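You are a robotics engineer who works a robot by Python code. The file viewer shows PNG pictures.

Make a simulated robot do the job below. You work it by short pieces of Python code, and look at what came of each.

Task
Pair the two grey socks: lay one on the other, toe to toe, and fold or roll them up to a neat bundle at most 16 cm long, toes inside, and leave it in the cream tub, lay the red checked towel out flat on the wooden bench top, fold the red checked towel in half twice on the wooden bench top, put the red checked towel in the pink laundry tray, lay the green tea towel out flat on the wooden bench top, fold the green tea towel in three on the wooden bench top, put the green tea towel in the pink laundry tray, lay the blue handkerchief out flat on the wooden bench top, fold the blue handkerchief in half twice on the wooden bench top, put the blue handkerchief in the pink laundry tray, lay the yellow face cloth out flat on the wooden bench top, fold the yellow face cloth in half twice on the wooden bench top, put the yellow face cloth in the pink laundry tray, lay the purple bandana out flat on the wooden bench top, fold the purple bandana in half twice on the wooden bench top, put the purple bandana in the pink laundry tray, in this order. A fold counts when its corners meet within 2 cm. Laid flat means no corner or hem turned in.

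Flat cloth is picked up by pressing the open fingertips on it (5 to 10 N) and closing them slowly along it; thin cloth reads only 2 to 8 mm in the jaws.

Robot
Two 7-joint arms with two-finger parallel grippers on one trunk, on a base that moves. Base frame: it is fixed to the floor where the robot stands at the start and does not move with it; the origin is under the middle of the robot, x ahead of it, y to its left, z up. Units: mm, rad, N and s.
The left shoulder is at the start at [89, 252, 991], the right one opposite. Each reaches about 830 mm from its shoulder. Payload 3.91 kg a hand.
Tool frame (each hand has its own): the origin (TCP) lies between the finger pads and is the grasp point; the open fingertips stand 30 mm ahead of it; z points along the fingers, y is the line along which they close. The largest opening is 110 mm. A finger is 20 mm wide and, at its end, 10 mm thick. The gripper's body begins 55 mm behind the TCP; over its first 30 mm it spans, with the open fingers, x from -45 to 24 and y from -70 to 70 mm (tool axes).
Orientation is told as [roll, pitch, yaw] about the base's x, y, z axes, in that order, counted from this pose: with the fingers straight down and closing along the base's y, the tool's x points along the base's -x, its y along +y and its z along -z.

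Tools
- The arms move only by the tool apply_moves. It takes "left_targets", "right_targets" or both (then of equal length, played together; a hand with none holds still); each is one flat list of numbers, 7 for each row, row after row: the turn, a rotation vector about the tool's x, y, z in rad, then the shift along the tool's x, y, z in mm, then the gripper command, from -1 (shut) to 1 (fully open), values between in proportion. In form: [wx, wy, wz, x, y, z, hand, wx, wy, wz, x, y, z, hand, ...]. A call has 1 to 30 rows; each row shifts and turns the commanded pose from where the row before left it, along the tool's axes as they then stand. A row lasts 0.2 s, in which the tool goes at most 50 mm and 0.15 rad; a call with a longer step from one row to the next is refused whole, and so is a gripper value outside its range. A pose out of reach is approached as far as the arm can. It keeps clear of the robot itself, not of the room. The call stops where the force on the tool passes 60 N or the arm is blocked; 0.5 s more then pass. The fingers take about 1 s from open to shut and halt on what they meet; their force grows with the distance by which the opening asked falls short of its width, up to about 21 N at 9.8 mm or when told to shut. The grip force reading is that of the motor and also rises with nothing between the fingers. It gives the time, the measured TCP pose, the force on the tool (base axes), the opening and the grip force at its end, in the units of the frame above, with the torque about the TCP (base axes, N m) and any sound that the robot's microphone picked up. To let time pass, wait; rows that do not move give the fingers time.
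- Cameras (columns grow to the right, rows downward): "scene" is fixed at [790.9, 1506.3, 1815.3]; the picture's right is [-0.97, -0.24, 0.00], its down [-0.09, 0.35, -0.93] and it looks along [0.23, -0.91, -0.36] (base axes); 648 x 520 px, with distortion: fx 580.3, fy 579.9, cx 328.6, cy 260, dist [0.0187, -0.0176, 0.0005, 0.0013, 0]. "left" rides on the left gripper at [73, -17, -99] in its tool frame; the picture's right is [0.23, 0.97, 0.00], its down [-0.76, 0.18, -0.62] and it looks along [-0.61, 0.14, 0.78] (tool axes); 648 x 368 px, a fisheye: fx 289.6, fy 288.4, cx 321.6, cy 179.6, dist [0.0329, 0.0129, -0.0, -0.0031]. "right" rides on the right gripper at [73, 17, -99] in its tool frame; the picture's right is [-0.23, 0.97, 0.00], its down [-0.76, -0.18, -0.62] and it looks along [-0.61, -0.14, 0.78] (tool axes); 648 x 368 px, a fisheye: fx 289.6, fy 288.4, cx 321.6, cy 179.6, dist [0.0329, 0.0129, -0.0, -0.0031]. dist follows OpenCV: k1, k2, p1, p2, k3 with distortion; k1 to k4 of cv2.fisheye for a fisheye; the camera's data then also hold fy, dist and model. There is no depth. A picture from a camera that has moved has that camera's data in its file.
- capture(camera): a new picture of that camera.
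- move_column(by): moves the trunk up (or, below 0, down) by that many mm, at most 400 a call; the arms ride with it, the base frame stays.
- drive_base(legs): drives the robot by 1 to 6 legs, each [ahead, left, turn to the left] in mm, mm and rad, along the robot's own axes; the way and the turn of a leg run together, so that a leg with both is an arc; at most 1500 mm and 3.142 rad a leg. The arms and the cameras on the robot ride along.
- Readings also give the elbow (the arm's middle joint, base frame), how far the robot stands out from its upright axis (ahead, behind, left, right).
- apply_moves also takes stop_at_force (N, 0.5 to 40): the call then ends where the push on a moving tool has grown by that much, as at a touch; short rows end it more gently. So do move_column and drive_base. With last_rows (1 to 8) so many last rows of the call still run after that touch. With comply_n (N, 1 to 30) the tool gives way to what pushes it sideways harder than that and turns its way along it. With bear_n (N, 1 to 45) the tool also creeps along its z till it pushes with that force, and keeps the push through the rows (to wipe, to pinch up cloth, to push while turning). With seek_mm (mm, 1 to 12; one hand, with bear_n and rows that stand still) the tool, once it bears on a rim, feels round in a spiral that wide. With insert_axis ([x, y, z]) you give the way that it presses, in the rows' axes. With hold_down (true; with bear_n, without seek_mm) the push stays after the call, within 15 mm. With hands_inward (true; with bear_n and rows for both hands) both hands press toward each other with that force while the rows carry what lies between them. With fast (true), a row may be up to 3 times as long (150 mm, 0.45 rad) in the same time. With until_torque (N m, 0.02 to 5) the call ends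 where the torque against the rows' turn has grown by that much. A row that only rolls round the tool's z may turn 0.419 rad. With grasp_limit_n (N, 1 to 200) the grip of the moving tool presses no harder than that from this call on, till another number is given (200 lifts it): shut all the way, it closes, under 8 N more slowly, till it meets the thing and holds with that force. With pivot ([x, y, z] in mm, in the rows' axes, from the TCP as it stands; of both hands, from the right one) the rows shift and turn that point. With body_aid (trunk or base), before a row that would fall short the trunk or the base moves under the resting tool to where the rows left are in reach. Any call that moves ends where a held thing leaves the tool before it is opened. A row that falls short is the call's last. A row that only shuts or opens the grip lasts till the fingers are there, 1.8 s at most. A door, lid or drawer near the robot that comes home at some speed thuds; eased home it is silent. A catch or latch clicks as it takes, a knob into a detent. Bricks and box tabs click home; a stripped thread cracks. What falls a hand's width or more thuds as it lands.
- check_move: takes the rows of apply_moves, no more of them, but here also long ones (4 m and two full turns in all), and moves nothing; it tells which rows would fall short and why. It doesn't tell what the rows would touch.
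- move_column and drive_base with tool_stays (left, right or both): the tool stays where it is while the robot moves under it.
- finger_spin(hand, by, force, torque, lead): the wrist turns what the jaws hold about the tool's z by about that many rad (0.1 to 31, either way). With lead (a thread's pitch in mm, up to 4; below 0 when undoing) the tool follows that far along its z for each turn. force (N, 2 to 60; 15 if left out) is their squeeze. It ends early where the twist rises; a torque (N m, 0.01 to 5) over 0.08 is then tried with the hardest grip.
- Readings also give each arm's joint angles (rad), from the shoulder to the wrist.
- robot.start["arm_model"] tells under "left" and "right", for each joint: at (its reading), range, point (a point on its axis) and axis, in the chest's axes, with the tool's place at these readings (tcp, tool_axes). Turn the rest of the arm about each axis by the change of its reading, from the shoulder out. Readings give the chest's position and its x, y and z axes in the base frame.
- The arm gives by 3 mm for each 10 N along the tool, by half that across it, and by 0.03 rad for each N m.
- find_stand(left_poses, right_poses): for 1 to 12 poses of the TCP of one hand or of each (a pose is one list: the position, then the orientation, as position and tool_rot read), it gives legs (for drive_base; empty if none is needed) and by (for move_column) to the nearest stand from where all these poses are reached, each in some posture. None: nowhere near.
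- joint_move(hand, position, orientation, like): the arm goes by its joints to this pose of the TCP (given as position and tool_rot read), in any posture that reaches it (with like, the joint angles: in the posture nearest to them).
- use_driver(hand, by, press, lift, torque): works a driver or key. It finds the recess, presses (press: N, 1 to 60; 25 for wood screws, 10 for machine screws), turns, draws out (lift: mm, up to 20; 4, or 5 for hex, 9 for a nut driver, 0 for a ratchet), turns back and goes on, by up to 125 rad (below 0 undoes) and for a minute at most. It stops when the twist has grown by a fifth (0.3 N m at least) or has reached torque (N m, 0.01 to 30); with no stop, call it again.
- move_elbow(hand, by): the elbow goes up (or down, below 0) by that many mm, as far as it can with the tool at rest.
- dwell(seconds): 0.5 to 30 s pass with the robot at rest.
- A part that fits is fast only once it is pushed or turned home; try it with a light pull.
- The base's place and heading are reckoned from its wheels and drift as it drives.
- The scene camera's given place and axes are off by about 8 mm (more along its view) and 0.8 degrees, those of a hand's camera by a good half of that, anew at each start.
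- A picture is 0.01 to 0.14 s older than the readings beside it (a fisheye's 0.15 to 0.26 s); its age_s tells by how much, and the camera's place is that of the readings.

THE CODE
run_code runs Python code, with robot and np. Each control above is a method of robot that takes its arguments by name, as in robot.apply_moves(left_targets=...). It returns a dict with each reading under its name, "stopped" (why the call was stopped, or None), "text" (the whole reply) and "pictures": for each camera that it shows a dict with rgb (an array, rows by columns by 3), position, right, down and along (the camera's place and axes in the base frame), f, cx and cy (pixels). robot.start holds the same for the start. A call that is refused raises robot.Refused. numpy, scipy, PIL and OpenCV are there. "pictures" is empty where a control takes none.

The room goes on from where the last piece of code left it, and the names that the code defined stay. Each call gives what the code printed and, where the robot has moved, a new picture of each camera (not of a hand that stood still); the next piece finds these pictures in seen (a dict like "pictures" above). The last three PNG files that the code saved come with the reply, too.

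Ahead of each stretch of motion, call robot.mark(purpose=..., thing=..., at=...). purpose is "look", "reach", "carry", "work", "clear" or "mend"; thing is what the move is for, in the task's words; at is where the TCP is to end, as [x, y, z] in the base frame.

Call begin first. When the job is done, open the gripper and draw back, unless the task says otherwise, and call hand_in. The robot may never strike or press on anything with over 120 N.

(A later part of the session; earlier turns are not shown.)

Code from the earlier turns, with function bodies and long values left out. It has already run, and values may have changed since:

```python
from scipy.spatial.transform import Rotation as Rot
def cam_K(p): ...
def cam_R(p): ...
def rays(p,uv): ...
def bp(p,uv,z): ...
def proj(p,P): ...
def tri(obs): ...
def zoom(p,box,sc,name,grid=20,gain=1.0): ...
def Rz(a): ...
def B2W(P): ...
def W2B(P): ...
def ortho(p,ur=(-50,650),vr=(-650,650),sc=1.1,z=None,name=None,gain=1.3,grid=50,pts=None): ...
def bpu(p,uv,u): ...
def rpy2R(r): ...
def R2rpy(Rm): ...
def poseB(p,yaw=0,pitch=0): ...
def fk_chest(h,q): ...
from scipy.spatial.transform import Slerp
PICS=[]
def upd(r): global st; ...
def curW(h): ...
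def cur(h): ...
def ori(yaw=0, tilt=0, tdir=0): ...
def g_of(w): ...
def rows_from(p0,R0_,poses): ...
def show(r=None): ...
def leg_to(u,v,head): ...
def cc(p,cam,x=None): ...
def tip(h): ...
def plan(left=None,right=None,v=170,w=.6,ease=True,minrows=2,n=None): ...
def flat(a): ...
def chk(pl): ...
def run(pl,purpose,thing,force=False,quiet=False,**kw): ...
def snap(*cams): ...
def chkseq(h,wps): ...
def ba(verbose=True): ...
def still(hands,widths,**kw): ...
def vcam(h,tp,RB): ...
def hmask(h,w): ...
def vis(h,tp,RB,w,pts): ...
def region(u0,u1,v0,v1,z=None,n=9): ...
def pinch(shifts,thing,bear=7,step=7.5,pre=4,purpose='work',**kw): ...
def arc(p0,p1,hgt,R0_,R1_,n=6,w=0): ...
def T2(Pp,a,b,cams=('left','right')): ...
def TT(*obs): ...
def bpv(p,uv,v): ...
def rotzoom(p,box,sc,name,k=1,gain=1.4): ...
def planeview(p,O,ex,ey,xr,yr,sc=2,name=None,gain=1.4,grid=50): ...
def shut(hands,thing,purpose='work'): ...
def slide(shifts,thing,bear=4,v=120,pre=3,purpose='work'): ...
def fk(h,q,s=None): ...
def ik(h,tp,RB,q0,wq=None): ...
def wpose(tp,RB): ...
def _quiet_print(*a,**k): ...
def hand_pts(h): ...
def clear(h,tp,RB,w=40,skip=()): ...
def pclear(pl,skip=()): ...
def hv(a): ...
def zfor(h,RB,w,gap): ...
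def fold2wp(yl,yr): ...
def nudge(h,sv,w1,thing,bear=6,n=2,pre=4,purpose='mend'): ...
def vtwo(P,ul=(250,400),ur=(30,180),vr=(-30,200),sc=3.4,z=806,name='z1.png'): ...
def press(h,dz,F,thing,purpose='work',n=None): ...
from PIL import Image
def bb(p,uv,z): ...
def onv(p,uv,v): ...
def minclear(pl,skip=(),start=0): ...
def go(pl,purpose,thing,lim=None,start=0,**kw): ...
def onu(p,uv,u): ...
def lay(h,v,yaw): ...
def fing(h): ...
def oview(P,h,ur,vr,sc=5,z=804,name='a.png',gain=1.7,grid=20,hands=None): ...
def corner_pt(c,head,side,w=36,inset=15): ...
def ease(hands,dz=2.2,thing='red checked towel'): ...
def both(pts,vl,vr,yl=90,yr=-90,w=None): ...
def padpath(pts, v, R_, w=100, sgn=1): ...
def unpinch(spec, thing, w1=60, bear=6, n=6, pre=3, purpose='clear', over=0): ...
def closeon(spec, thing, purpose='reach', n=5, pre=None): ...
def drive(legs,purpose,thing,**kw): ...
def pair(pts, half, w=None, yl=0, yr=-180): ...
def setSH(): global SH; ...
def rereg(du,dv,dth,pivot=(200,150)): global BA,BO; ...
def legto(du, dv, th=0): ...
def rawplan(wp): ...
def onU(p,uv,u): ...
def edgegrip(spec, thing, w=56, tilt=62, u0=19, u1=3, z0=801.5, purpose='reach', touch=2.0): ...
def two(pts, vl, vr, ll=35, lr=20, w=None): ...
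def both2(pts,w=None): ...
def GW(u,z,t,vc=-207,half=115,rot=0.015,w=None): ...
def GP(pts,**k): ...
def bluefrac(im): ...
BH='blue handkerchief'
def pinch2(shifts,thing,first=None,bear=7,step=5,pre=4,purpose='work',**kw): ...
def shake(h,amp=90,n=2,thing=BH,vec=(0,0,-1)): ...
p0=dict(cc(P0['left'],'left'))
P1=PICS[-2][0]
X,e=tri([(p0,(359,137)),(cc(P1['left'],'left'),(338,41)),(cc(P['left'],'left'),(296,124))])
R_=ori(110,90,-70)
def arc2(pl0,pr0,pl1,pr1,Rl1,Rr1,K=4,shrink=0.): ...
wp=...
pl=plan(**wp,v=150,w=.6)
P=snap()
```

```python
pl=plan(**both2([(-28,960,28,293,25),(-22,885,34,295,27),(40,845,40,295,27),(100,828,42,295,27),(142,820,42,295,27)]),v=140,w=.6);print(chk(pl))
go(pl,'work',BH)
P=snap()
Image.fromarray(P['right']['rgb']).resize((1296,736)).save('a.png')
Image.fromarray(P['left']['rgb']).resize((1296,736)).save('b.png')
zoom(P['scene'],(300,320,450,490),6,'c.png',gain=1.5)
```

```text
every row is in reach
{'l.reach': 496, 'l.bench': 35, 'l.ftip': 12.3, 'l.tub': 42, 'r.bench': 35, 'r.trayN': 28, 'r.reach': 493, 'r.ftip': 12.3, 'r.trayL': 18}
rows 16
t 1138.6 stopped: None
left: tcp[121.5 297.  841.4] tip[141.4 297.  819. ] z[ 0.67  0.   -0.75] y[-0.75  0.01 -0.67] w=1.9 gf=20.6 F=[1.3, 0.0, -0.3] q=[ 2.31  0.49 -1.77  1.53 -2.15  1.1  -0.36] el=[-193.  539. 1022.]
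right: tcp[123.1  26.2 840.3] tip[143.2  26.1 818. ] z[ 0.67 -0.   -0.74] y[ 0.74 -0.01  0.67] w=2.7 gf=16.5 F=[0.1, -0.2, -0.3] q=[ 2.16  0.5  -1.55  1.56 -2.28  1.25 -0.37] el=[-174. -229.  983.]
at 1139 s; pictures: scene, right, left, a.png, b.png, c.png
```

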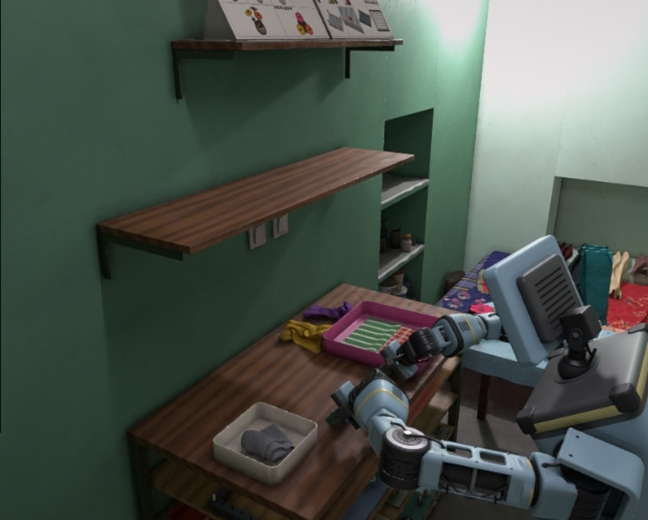

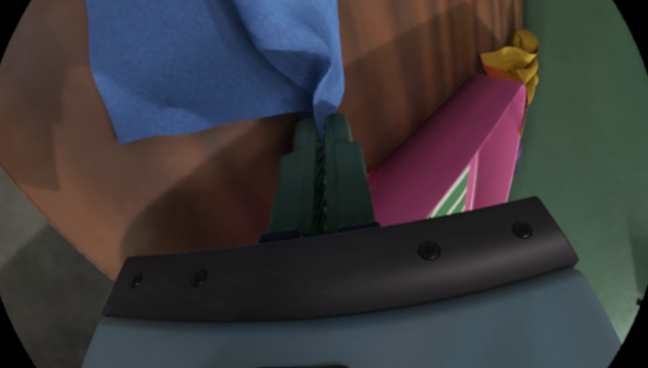

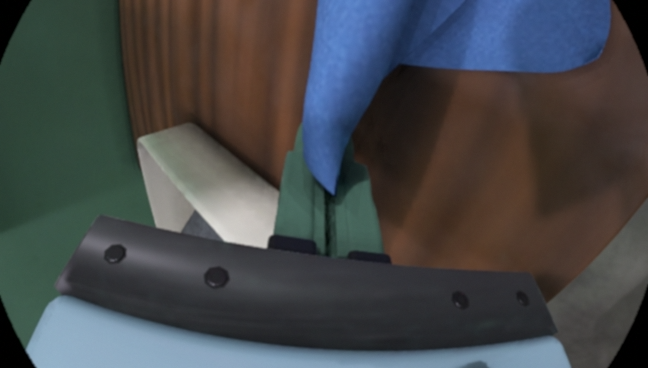

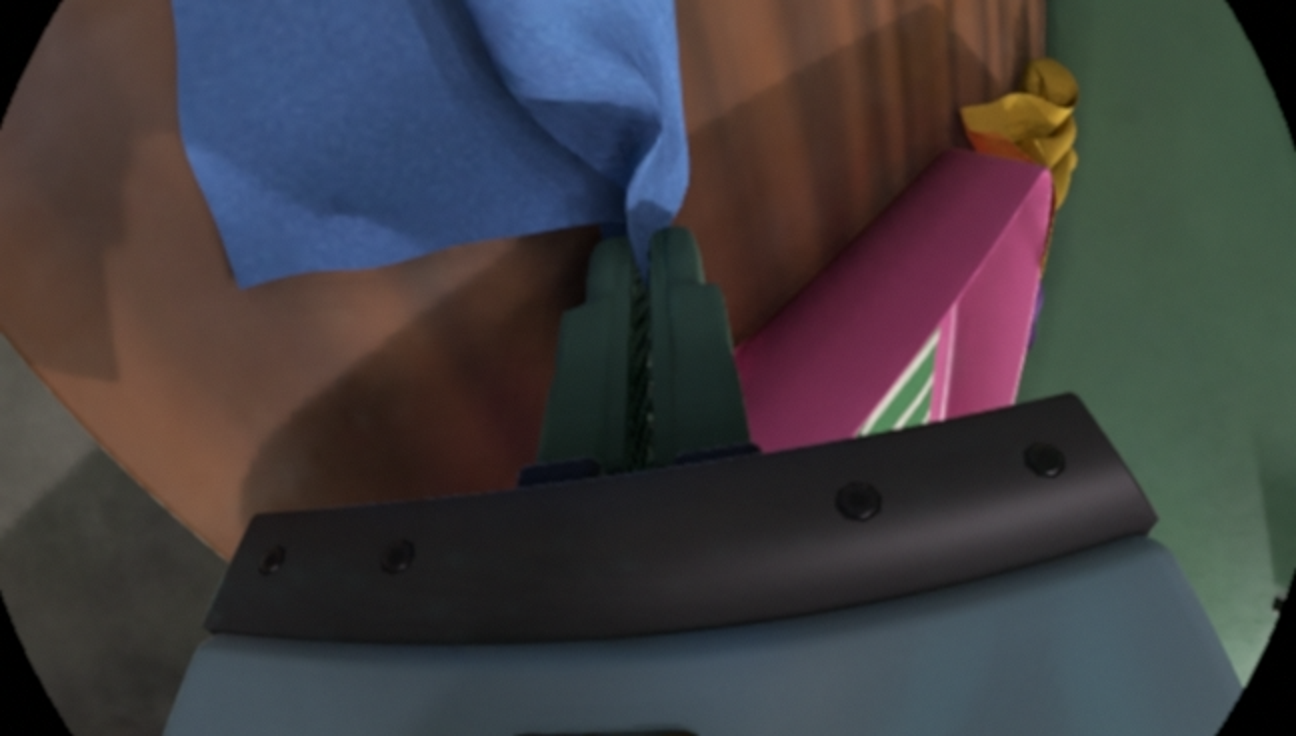

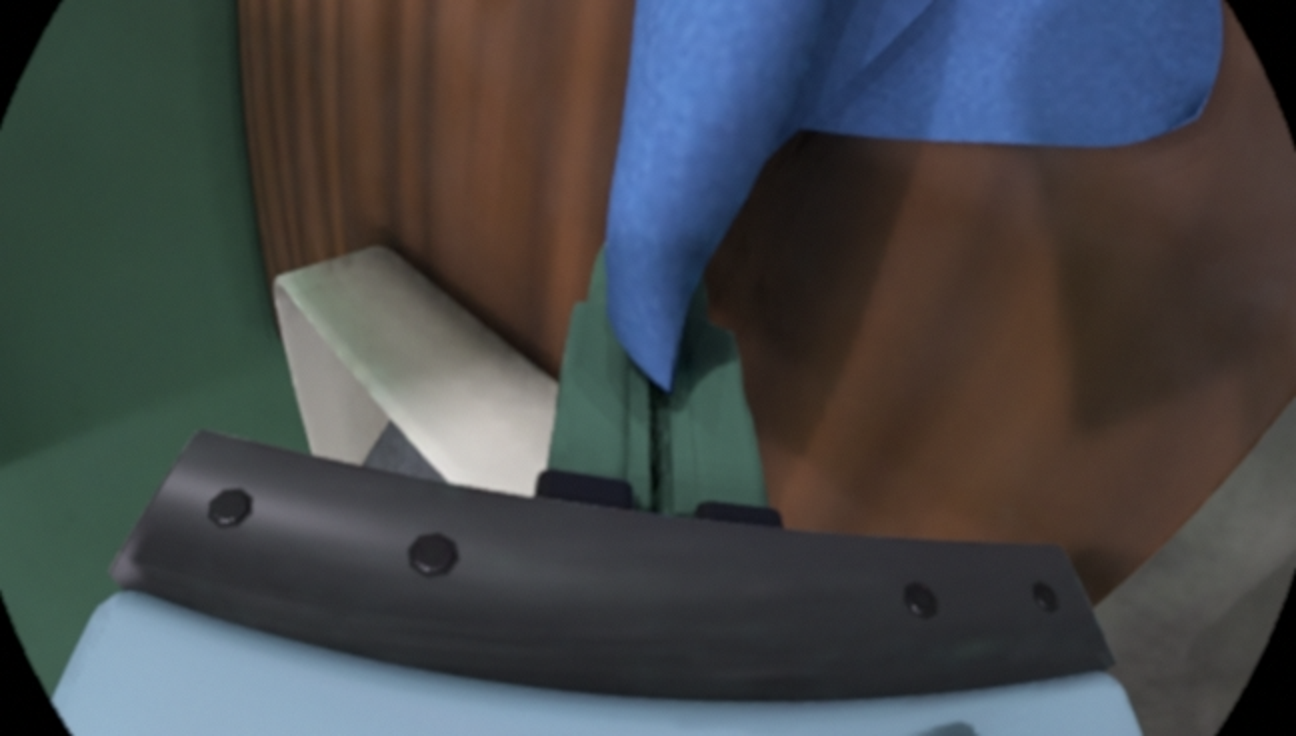

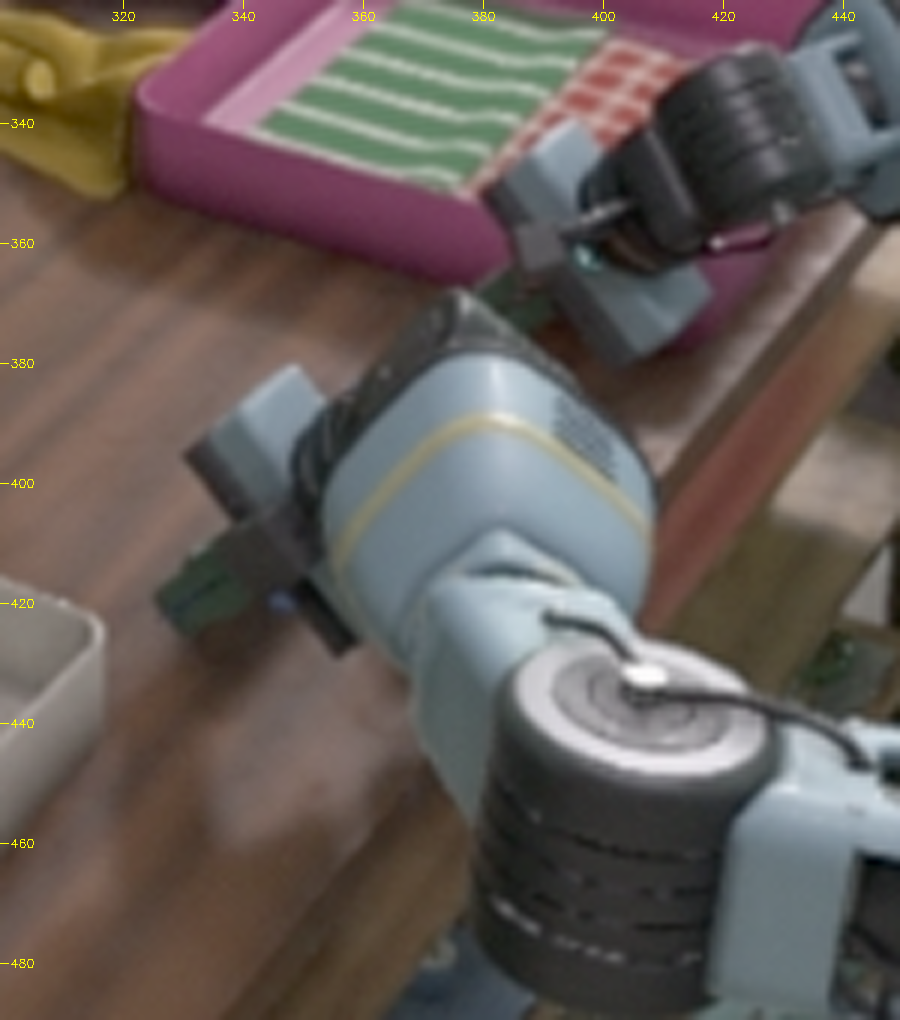

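```python
def oboth(P,ur,vr,sc=3,z=803,name='a.png',gain=1.6,split=None):
    a=ortho(cc(P['left'],'left'),ur,vr,sc,z=z,gain=gain,grid=20);b=ortho(cc(P['right'],'right'),ur,vr,sc,z=z,gain=gain,grid=20)
    sp=split if split is not None else (tip('left')[1]+tip('right')[1])/2
    X=int((vr[1]-sp)*sc);im=np.hstack([a[:,:X],b[:,X:]]);Image.fromarray(im).save(name)
oboth(P,(-40,220),(-20,340),3.3)
```

```text
at 1139 s; pictures: a.png
```

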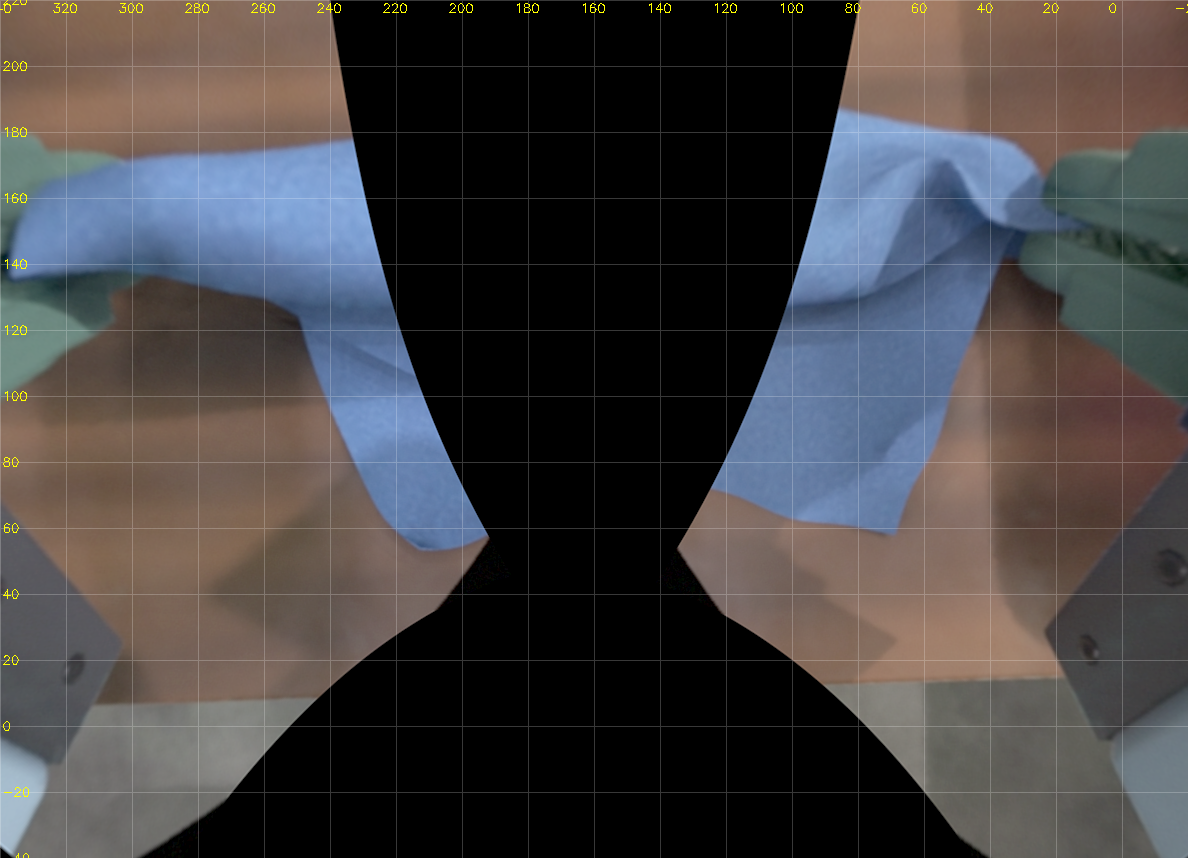

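```python
pl=plan(right=[((143,24,820),ori(-90,42,0),22),((135,5,850),ori(-90,38,0),34),((90,40,930),ori(-85,32,20),45),((40,120,950),ori(-80,35,25),50)],v=130,w=.7);print(chk(pl))
go(pl,'clear',BH)
P=snap()
Image.fromarray(P['right']['rgb']).resize((1296,736)).save('a.png')
oview(P,'right',(-40,240),(-20,340),sc=3.3,z=803,name='b.png')
```

```text
every row is in reach
{'r.bench': 33, 'r.trayN': 10, 'r.reach': 494, 'r.ftip': 4.9, 'r.trayL': 4}
Traceback (most recent call last):
  File "code458", line 2, in <module>
    go(pl,'clear',BH)
    ~~^^^^^^^^^^^^^^^
  File "code257", line 14, in go
    if bad: raise RuntimeError(f'too close {bad}')
            ^^^^^^^^^^^^^^^^^^^^^^^^^^^^^^^^^^^^^^
RuntimeError: too close [(('right', 'trayL'), 4)]
at 1139 s; pictures: scene
```

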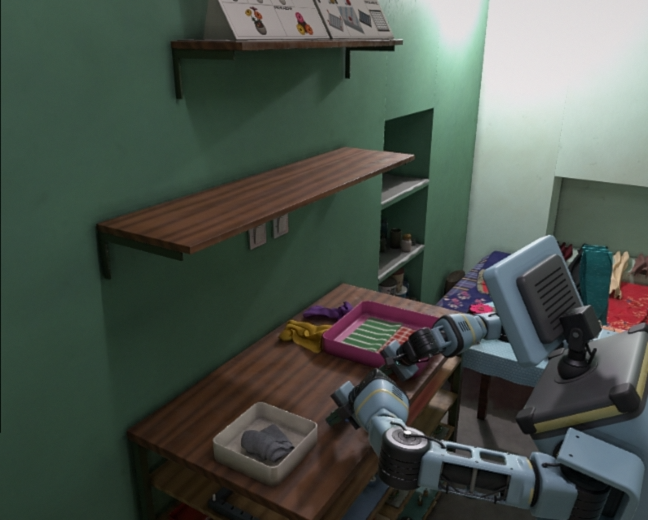

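```python
pl=plan(right=[((143,25,821),ori(-90,42,0),22),((122,20,852),ori(-90,38,0),34),((85,45,930),ori(-85,32,20),45),((40,120,950),ori(-80,35,25),50)],v=130,w=.7)
go(pl,'clear',BH)
P=snap()
Image.fromarray(P['right']['rgb']).resize((1296,736)).save('a.png')
oview(P,'right',(-40,240),(-20,340),sc=3.3,z=803,name='b.png')
```

```text
{'r.bench': 33, 'r.trayN': 25, 'r.reach': 494, 'r.ftip': 6.2, 'r.trayL': 16}
rows 11
t 1141.6 stopped: None
left: tcp[121.4 297.3 841.5] tip[141.4 297.3 819.1] z[ 0.67  0.   -0.75] y[-0.75  0.01 -0.67] w=1.9 gf=20.9 F=[-0.4, -0.2, 0.5] q=[ 2.33  0.48 -1.78  1.54 -2.14  1.09 -0.35] el=[-193.  538. 1025.]
right: tcp[ 22.9 112.9 976.8] tip[ 38.7 120.1 952.3] z[ 0.53  0.24 -0.82] y[0.82 0.1  0.56] w=49.3 gf=0.2 F=[0.8, 0.2, 0.1] q=[ 2.36  0.45 -1.36  1.72 -1.85  1.43 -0.44] el=[-175. -213. 1050.]
at 1142 s; pictures: scene, right, a.png, b.png
```

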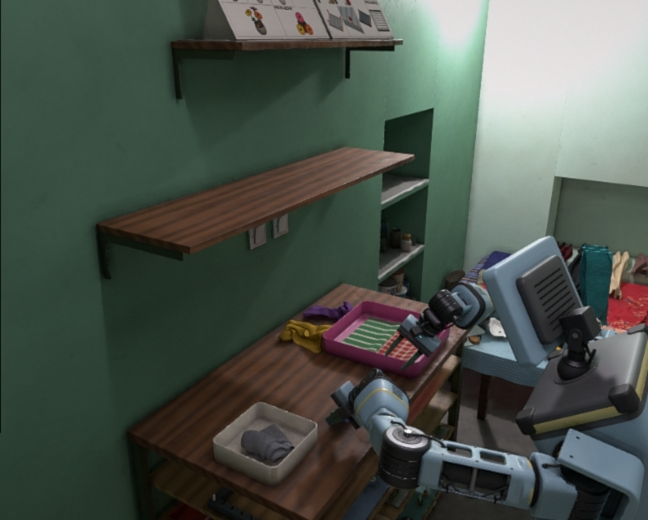

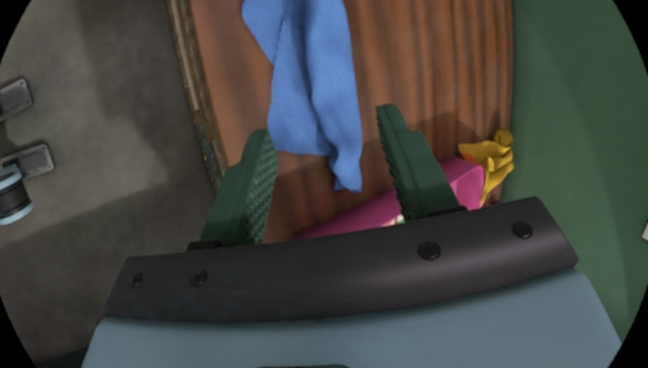

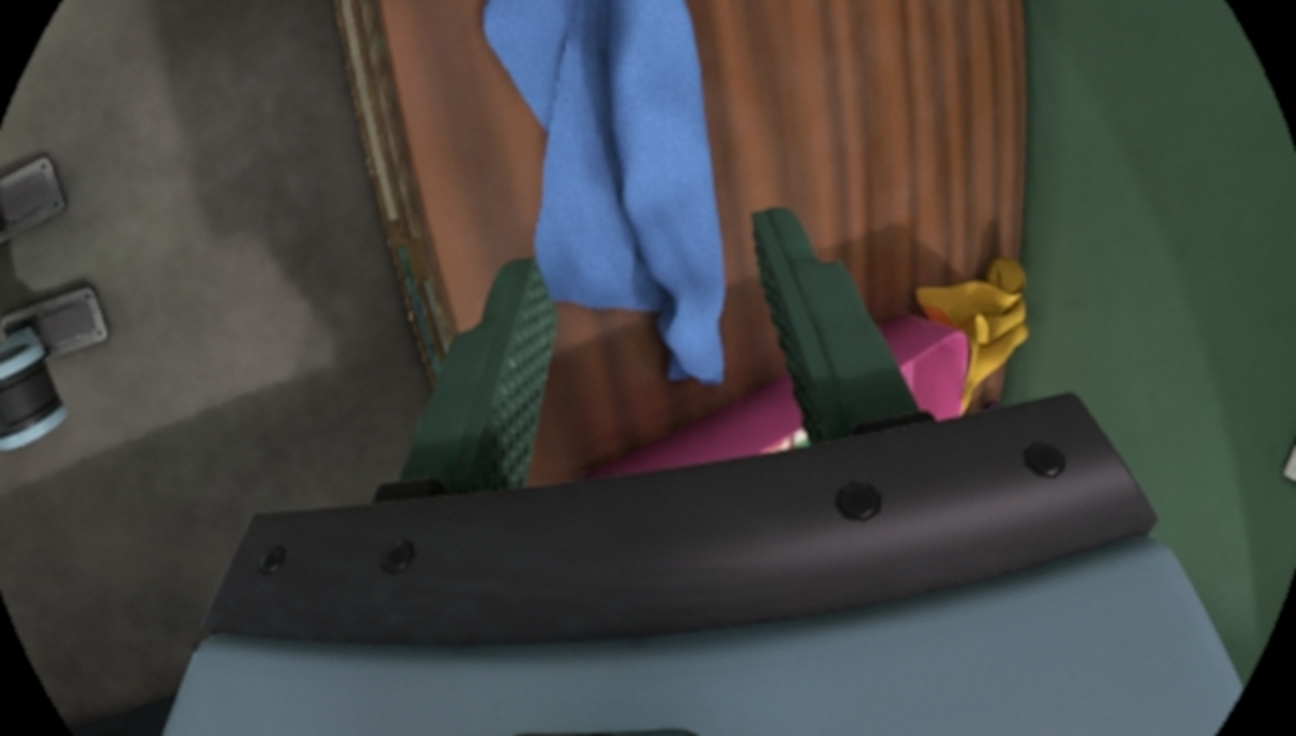

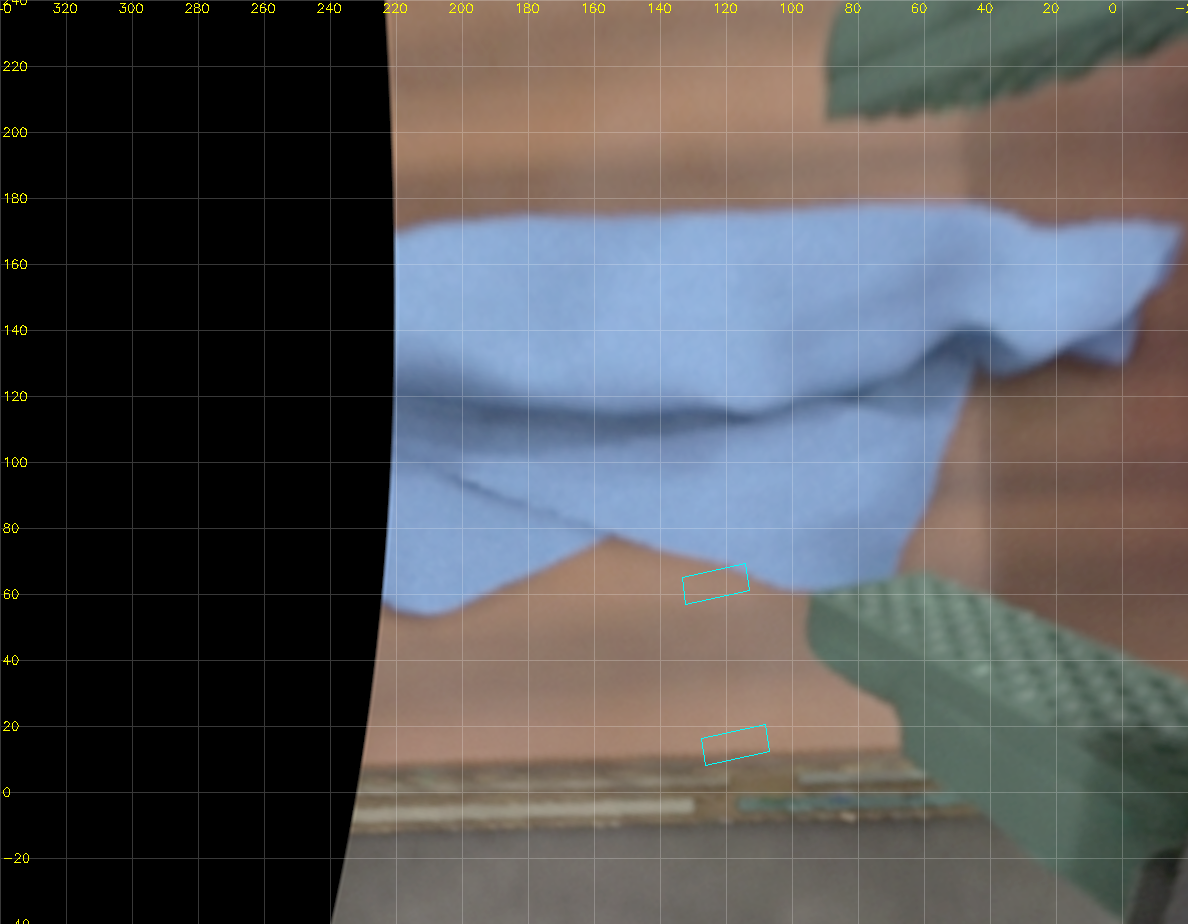

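```python
R_=ori(-35,0,0)
pl=plan(right=[((82,92,860),ori(-45,6,20),8),((92,88,806),R_,0)],v=130,w=.7);print(chk(pl))
go(pl,'reach',BH)
slide({'right':(-69,20,0)},BH,bear=3.5,v=90,pre=3,purpose='work')
P=snap()
Image.fromarray(P['right']['rgb']).resize((1296,736)).save('a.png')
oview(P,'right',(-40,140),(20,220),sc=4.5,z=803,name='b.png')
```

```text
every row is in reach
{'r.reach': 604, 'r.ftip': 5.0, 'r.trayL': 52}
rows 10
t 1144.1 stopped: None
left: tcp[121.4 297.3 841.5] tip[141.4 297.3 819.1] z[ 0.67  0.   -0.75] y[-0.75  0.01 -0.67] w=1.9 gf=20.9 F=[-0.6, -0.5, -0.3] q=[ 2.33  0.48 -1.78  1.54 -2.14  1.09 -0.35] el=[-193.  538. 1025.]
right: tcp[ 92.6  88.  834.1] tip[ 92.4  88.1 804.1] z[-0.01  0.   -1.  ] y[ 0.57  0.82 -0.  ] w=0.1 gf=15.6 F=[-0.9, -0.1, -1.4] q=[ 2.23  0.11 -1.5   0.84 -1.6   1.64 -1.78] el=[-149. -102. 1004.]
t 1146.2 stopped: None
left: tcp[121.5 297.2 841.6] tip[141.5 297.2 819.2] z[ 0.67  0.   -0.75] y[-0.75  0.01 -0.67] w=1.9 gf=21.1 F=[-1.4, -1.5, -0.9] q=[ 2.33  0.49 -1.78  1.54 -2.14  1.09 -0.35] el=[-193.  538. 1025.]
right: tcp[ 22.8 108.5 831.4] tip[ 22.8 108.5 801.4] z[ 0.  0. -1.] y[0.57 0.82 0.  ] w=0.1 gf=15.3 F=[2.1, 0.6, 4.1] q=[ 2.21  0.24 -1.49  1.27 -1.59  1.65 -1.48] el=[-152. -145.  997.]
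at 1146 s; pictures: scene, right, a.png, b.png
```

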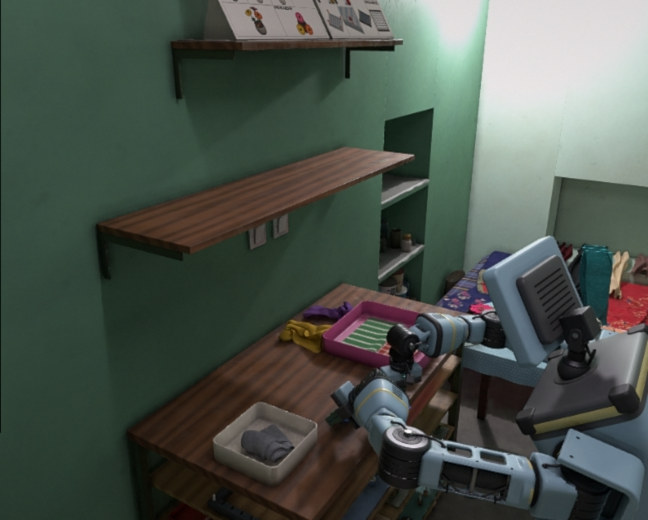

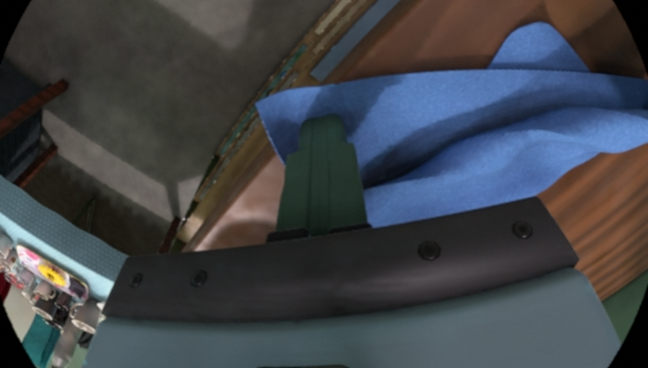

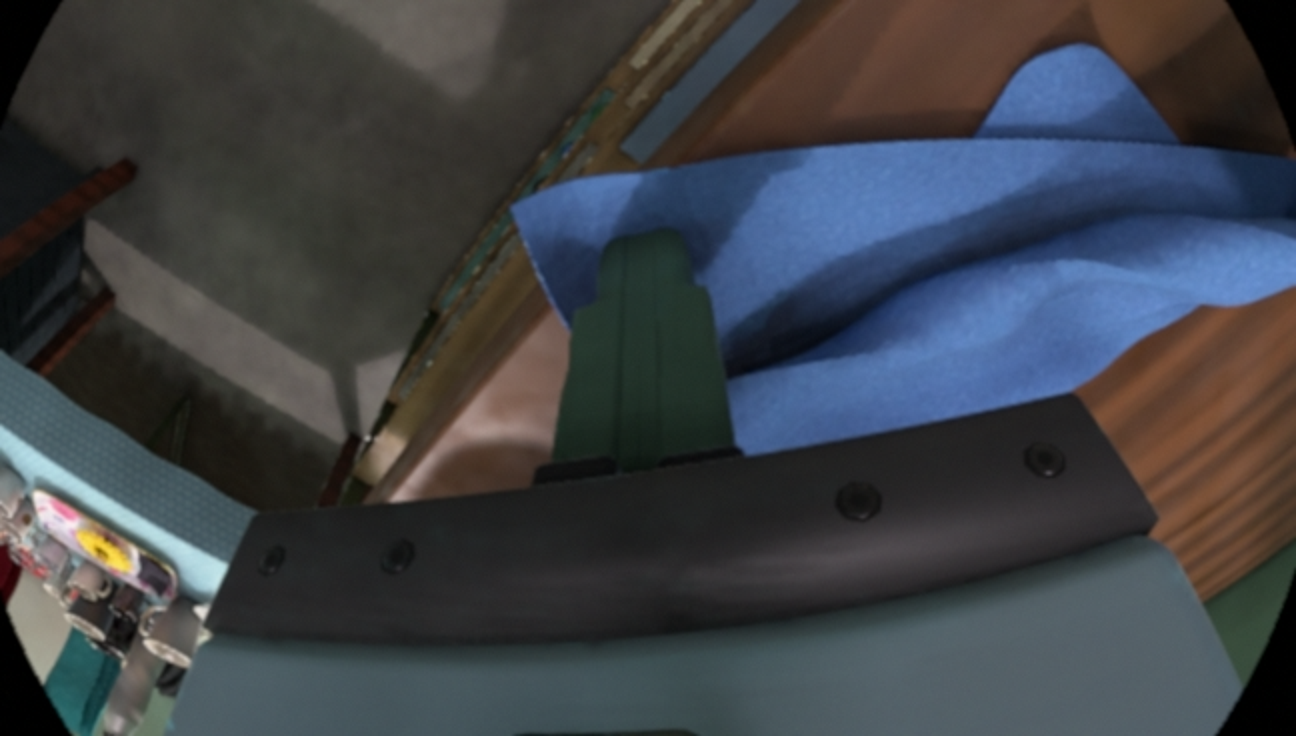

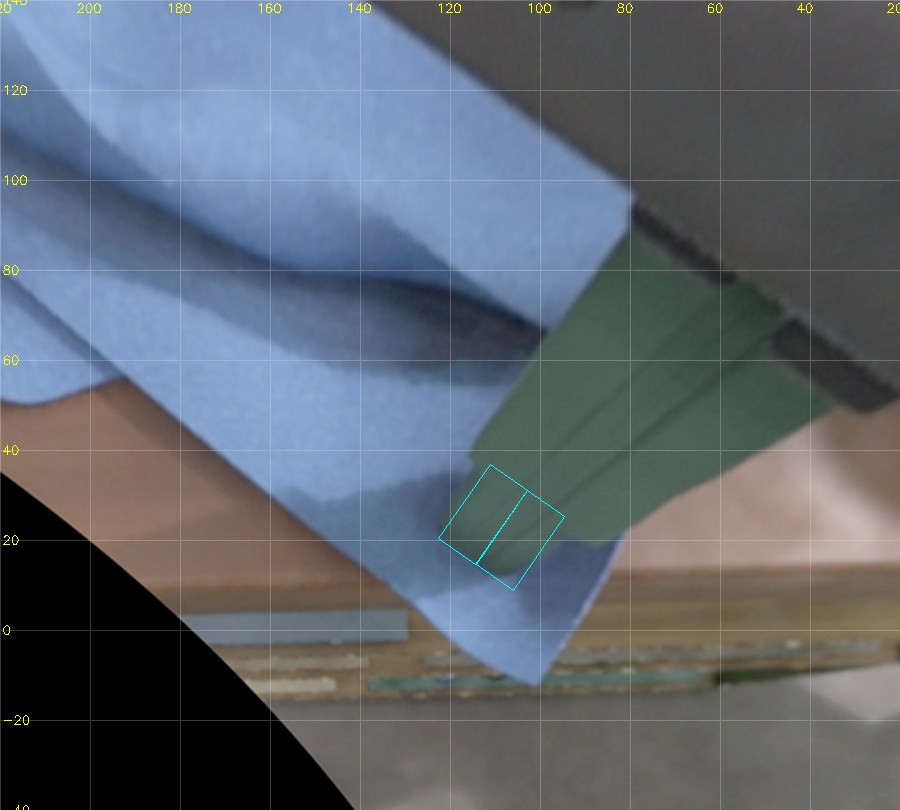

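```python
pl=plan(left=[((136,291,819),None,0)]*4,right=[((22,108,822),ori(-38,2,0),0),((-10,106,850),ori(-65,30,0),30),((-36,104,812),ori(-92,60,-4),48),((4,103,798),ori(-94,63,-4),48)],v=120,w=.75);print(chk(pl))
go(pl,'reach',BH,lim=dict(ftip=-40))
P=snap()
Image.fromarray(P['right']['rgb']).resize((1296,736)).save('a.png')
```

```text
every row is in reach
{'l.bench': 34, 'l.tub': 43, 'l.reach': 494, 'l.ftip': 11.3, 'r.reach': 544, 'r.ftip': -33.3}
rows 14
t 1149.3 stopped: None
left: tcp[116.8 290.7 841.8] tip[136.8 290.7 819.4] z[ 0.67  0.   -0.75] y[-0.75  0.01 -0.67] w=1.9 gf=21.1 F=[0.3, -0.7, 1.3] q=[ 2.33  0.48 -1.78  1.55 -2.15  1.1  -0.33] el=[-191.  536. 1025.]
right: tcp[-21.7 106.5 810.6] tip[  4.9 104.7 796.8] z[ 0.89 -0.06 -0.46] y[ 0.46 -0.03  0.89] w=47.5 gf=0.1 F=[0.1, 0.3, -0.4] q=[ 2.31  0.3  -1.99  2.07 -2.69  1.63  0.48] el=[-158. -165. 1019.]
at 1149 s; pictures: scene, right, left, a.png
```

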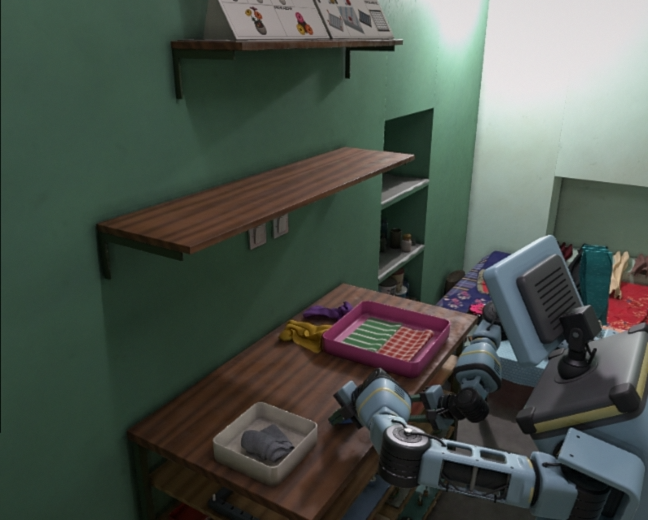

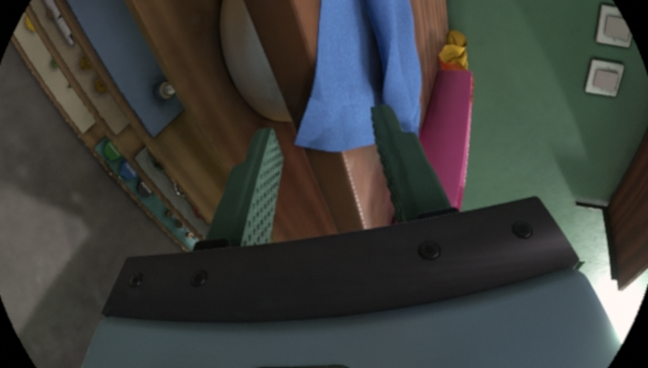

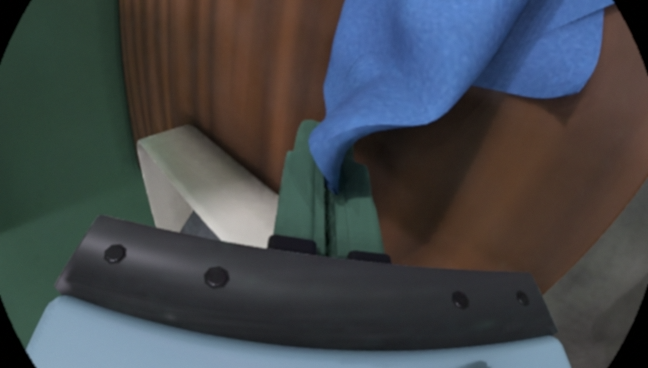

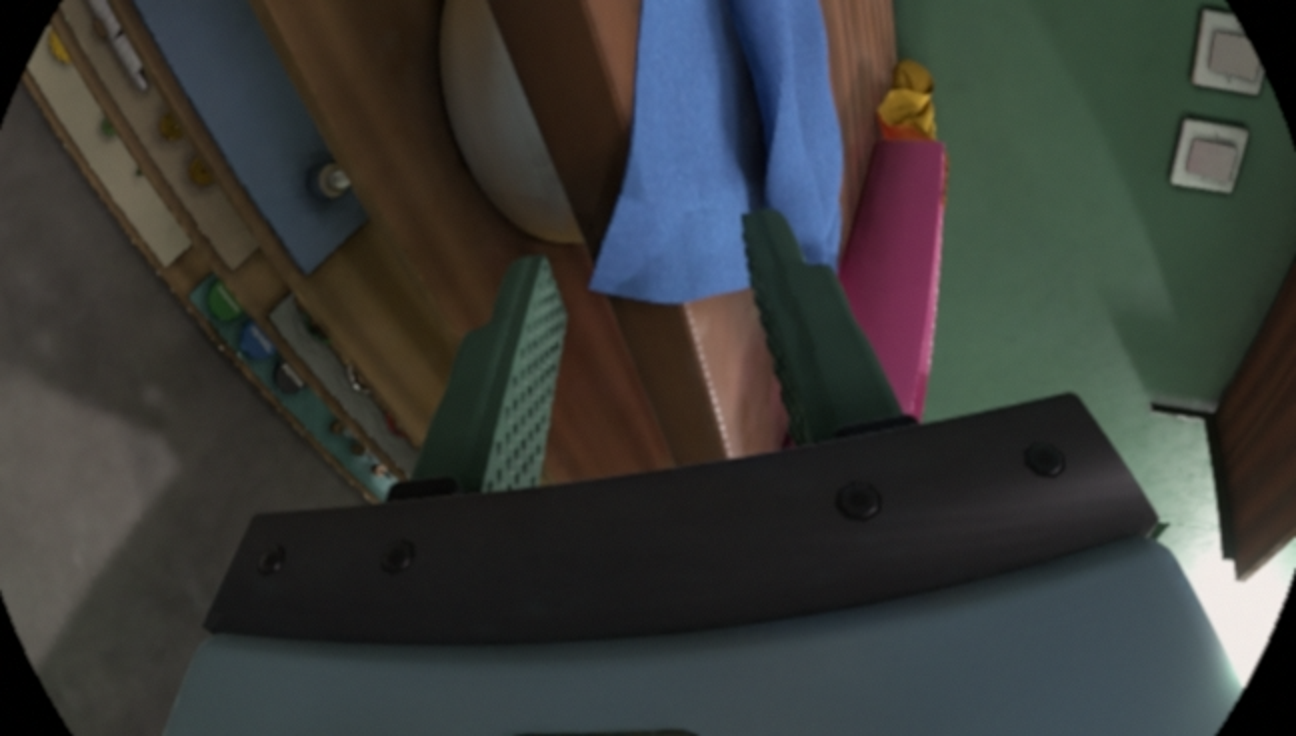

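```python
r_=cc(P['right'],'right');print(onv(r_,(295,145),101),bb(r_,(343,152),802))
closeon({'right':(3,0,3)},BH,n=4)
P=snap('right')
Image.fromarray(P['right']['rgb']).resize((1296,736)).save('a.png')
```

```text
[ -4. 101. 784.] [ 11.  86. 802.]
t 1150.8 stopped: None
left: tcp[116.6 290.5 842.1] tip[136.6 290.5 819.7] z[ 0.67  0.   -0.75] y[-0.75  0.01 -0.67] w=1.9 gf=20.5 F=[0.3, -0.2, 0.0] q=[ 2.33  0.48 -1.78  1.55 -2.15  1.1  -0.33] el=[-191.  536. 1025.]
right: tcp[-18.8 106.2 814.4] tip[  7.8 104.4 800.8] z[ 0.89 -0.06 -0.45] y[ 0.45 -0.03  0.89] w=2.1 gf=15.7 F=[-0.6, 0.3, 2.6] q=[ 2.31  0.3  -1.98  2.06 -2.69  1.63  0.47] el=[-160. -167. 1020.]
at 1151 s; pictures: scene, right, a.png
```

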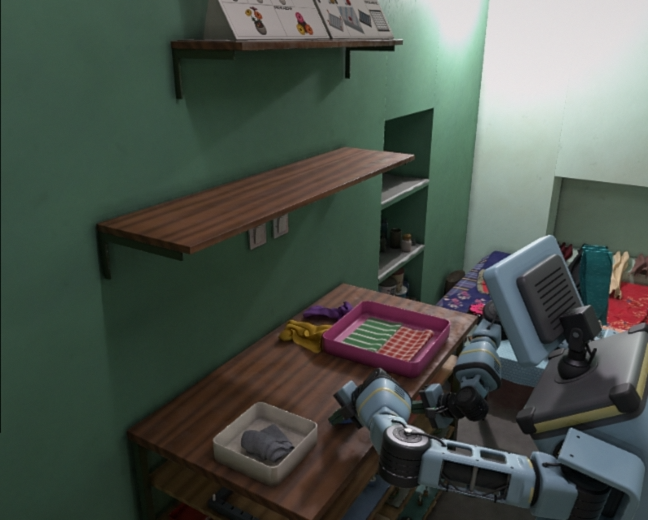

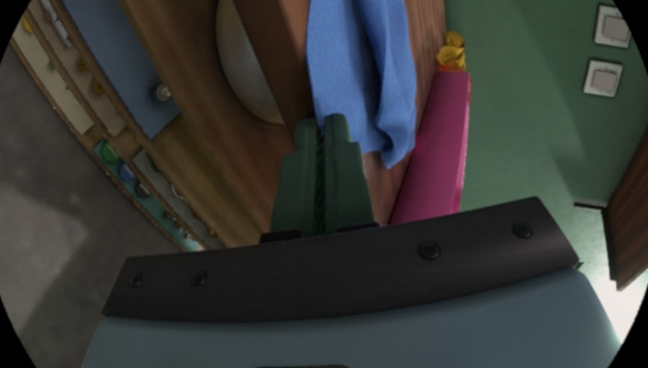

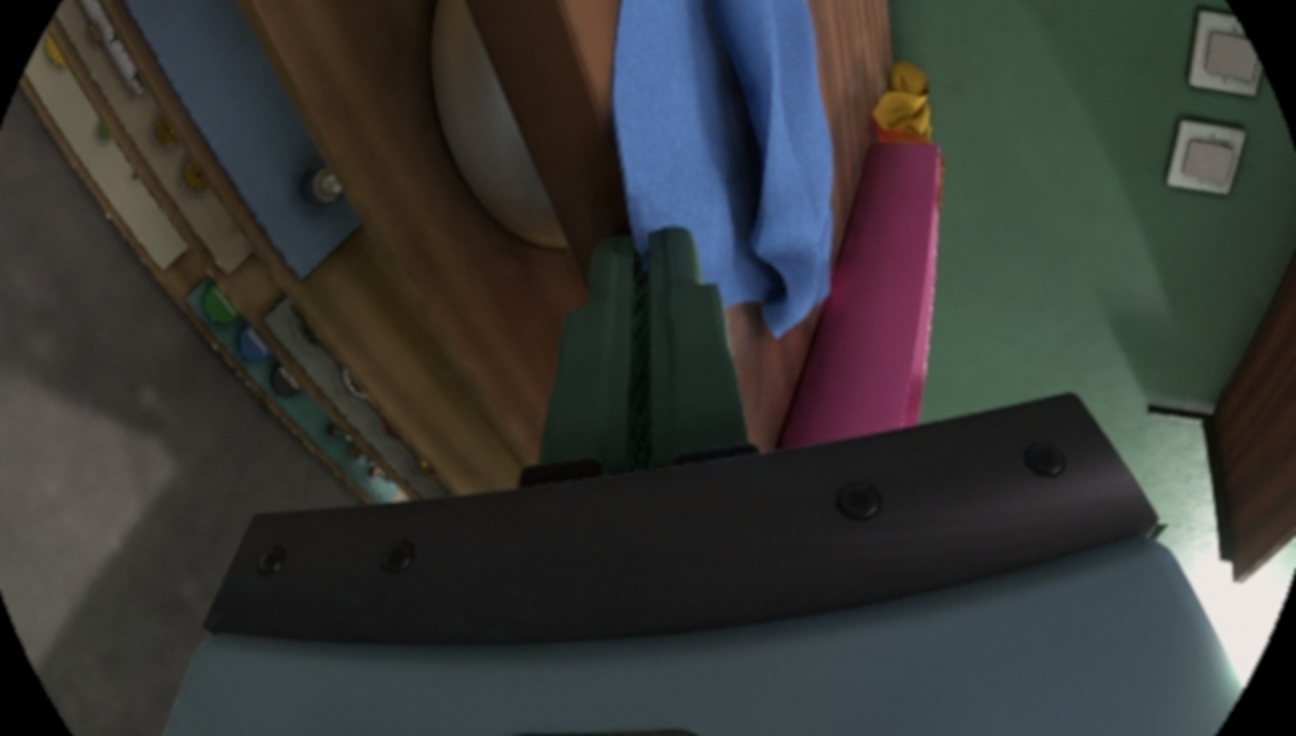

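```python
pl=plan(left=[((128,290,850),ori(80,38,-5),0),((95,278,960),ori(45,25,-35),0),((45,258,1105),ori(0,35,-90),0)],
        right=[((4,104,828),ori(-94,60,-4),0),((15,70,950),ori(-92,45,0),0),((45,33,1105),ori(-90,30,0),0)],v=150,w=.6);print(chk(pl))
print([round(float(np.linalg.norm(a-b))) for a,b in zip(pl['path']['left'][0],pl['path']['right'][0])])
go(pl,'work',BH,lim=dict(ftip=-40))
P=snap()
Image.fromarray(P['right']['rgb']).resize((1296,736)).save('a.png')
Image.fromarray(P['left']['rgb']).resize((1296,736)).save('b.png')
zoom(P['scene'],(320,280,470,460),6,'c.png',gain=1.5)
```

```text
every row is in reach
[227, 226, 223, 222, 221, 222, 223, 223, 223, 222, 222, 223, 223, 224, 225, 225]
{'l.reach': 610, 'l.bench': 42, 'l.ftip': 17.7, 'l.tub': 48, 'r.reach': 531, 'r.ftip': -4.2}
rows 16
t 1154.4 stopped: None
left: tcp[  44.3  275.3 1131.4] tip[  44.4  258.1 1106.8] z[ 0.   -0.57 -0.82] y[ 0.    0.82 -0.57] w=2.0 gf=21.1 F=[0.2, -2.4, -0.4] q=[ 2.59  0.32 -1.28  0.8  -1.04  1.76 -2.43] el=[-200.  483. 1125.]
right: tcp[  31.    32.5 1130.2] tip[  45.9   32.5 1104.1] z[ 0.5   0.   -0.87] y[0.87 0.   0.5 ] w=1.6 gf=14.9 F=[0.1, 3.0, 0.3] q=[ 2.76  0.41 -1.48  1.36 -1.56  1.69 -0.6 ] el=[-213. -205. 1165.]
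at 1155 s; pictures: scene, right, left, a.png, b.png, c.png
```

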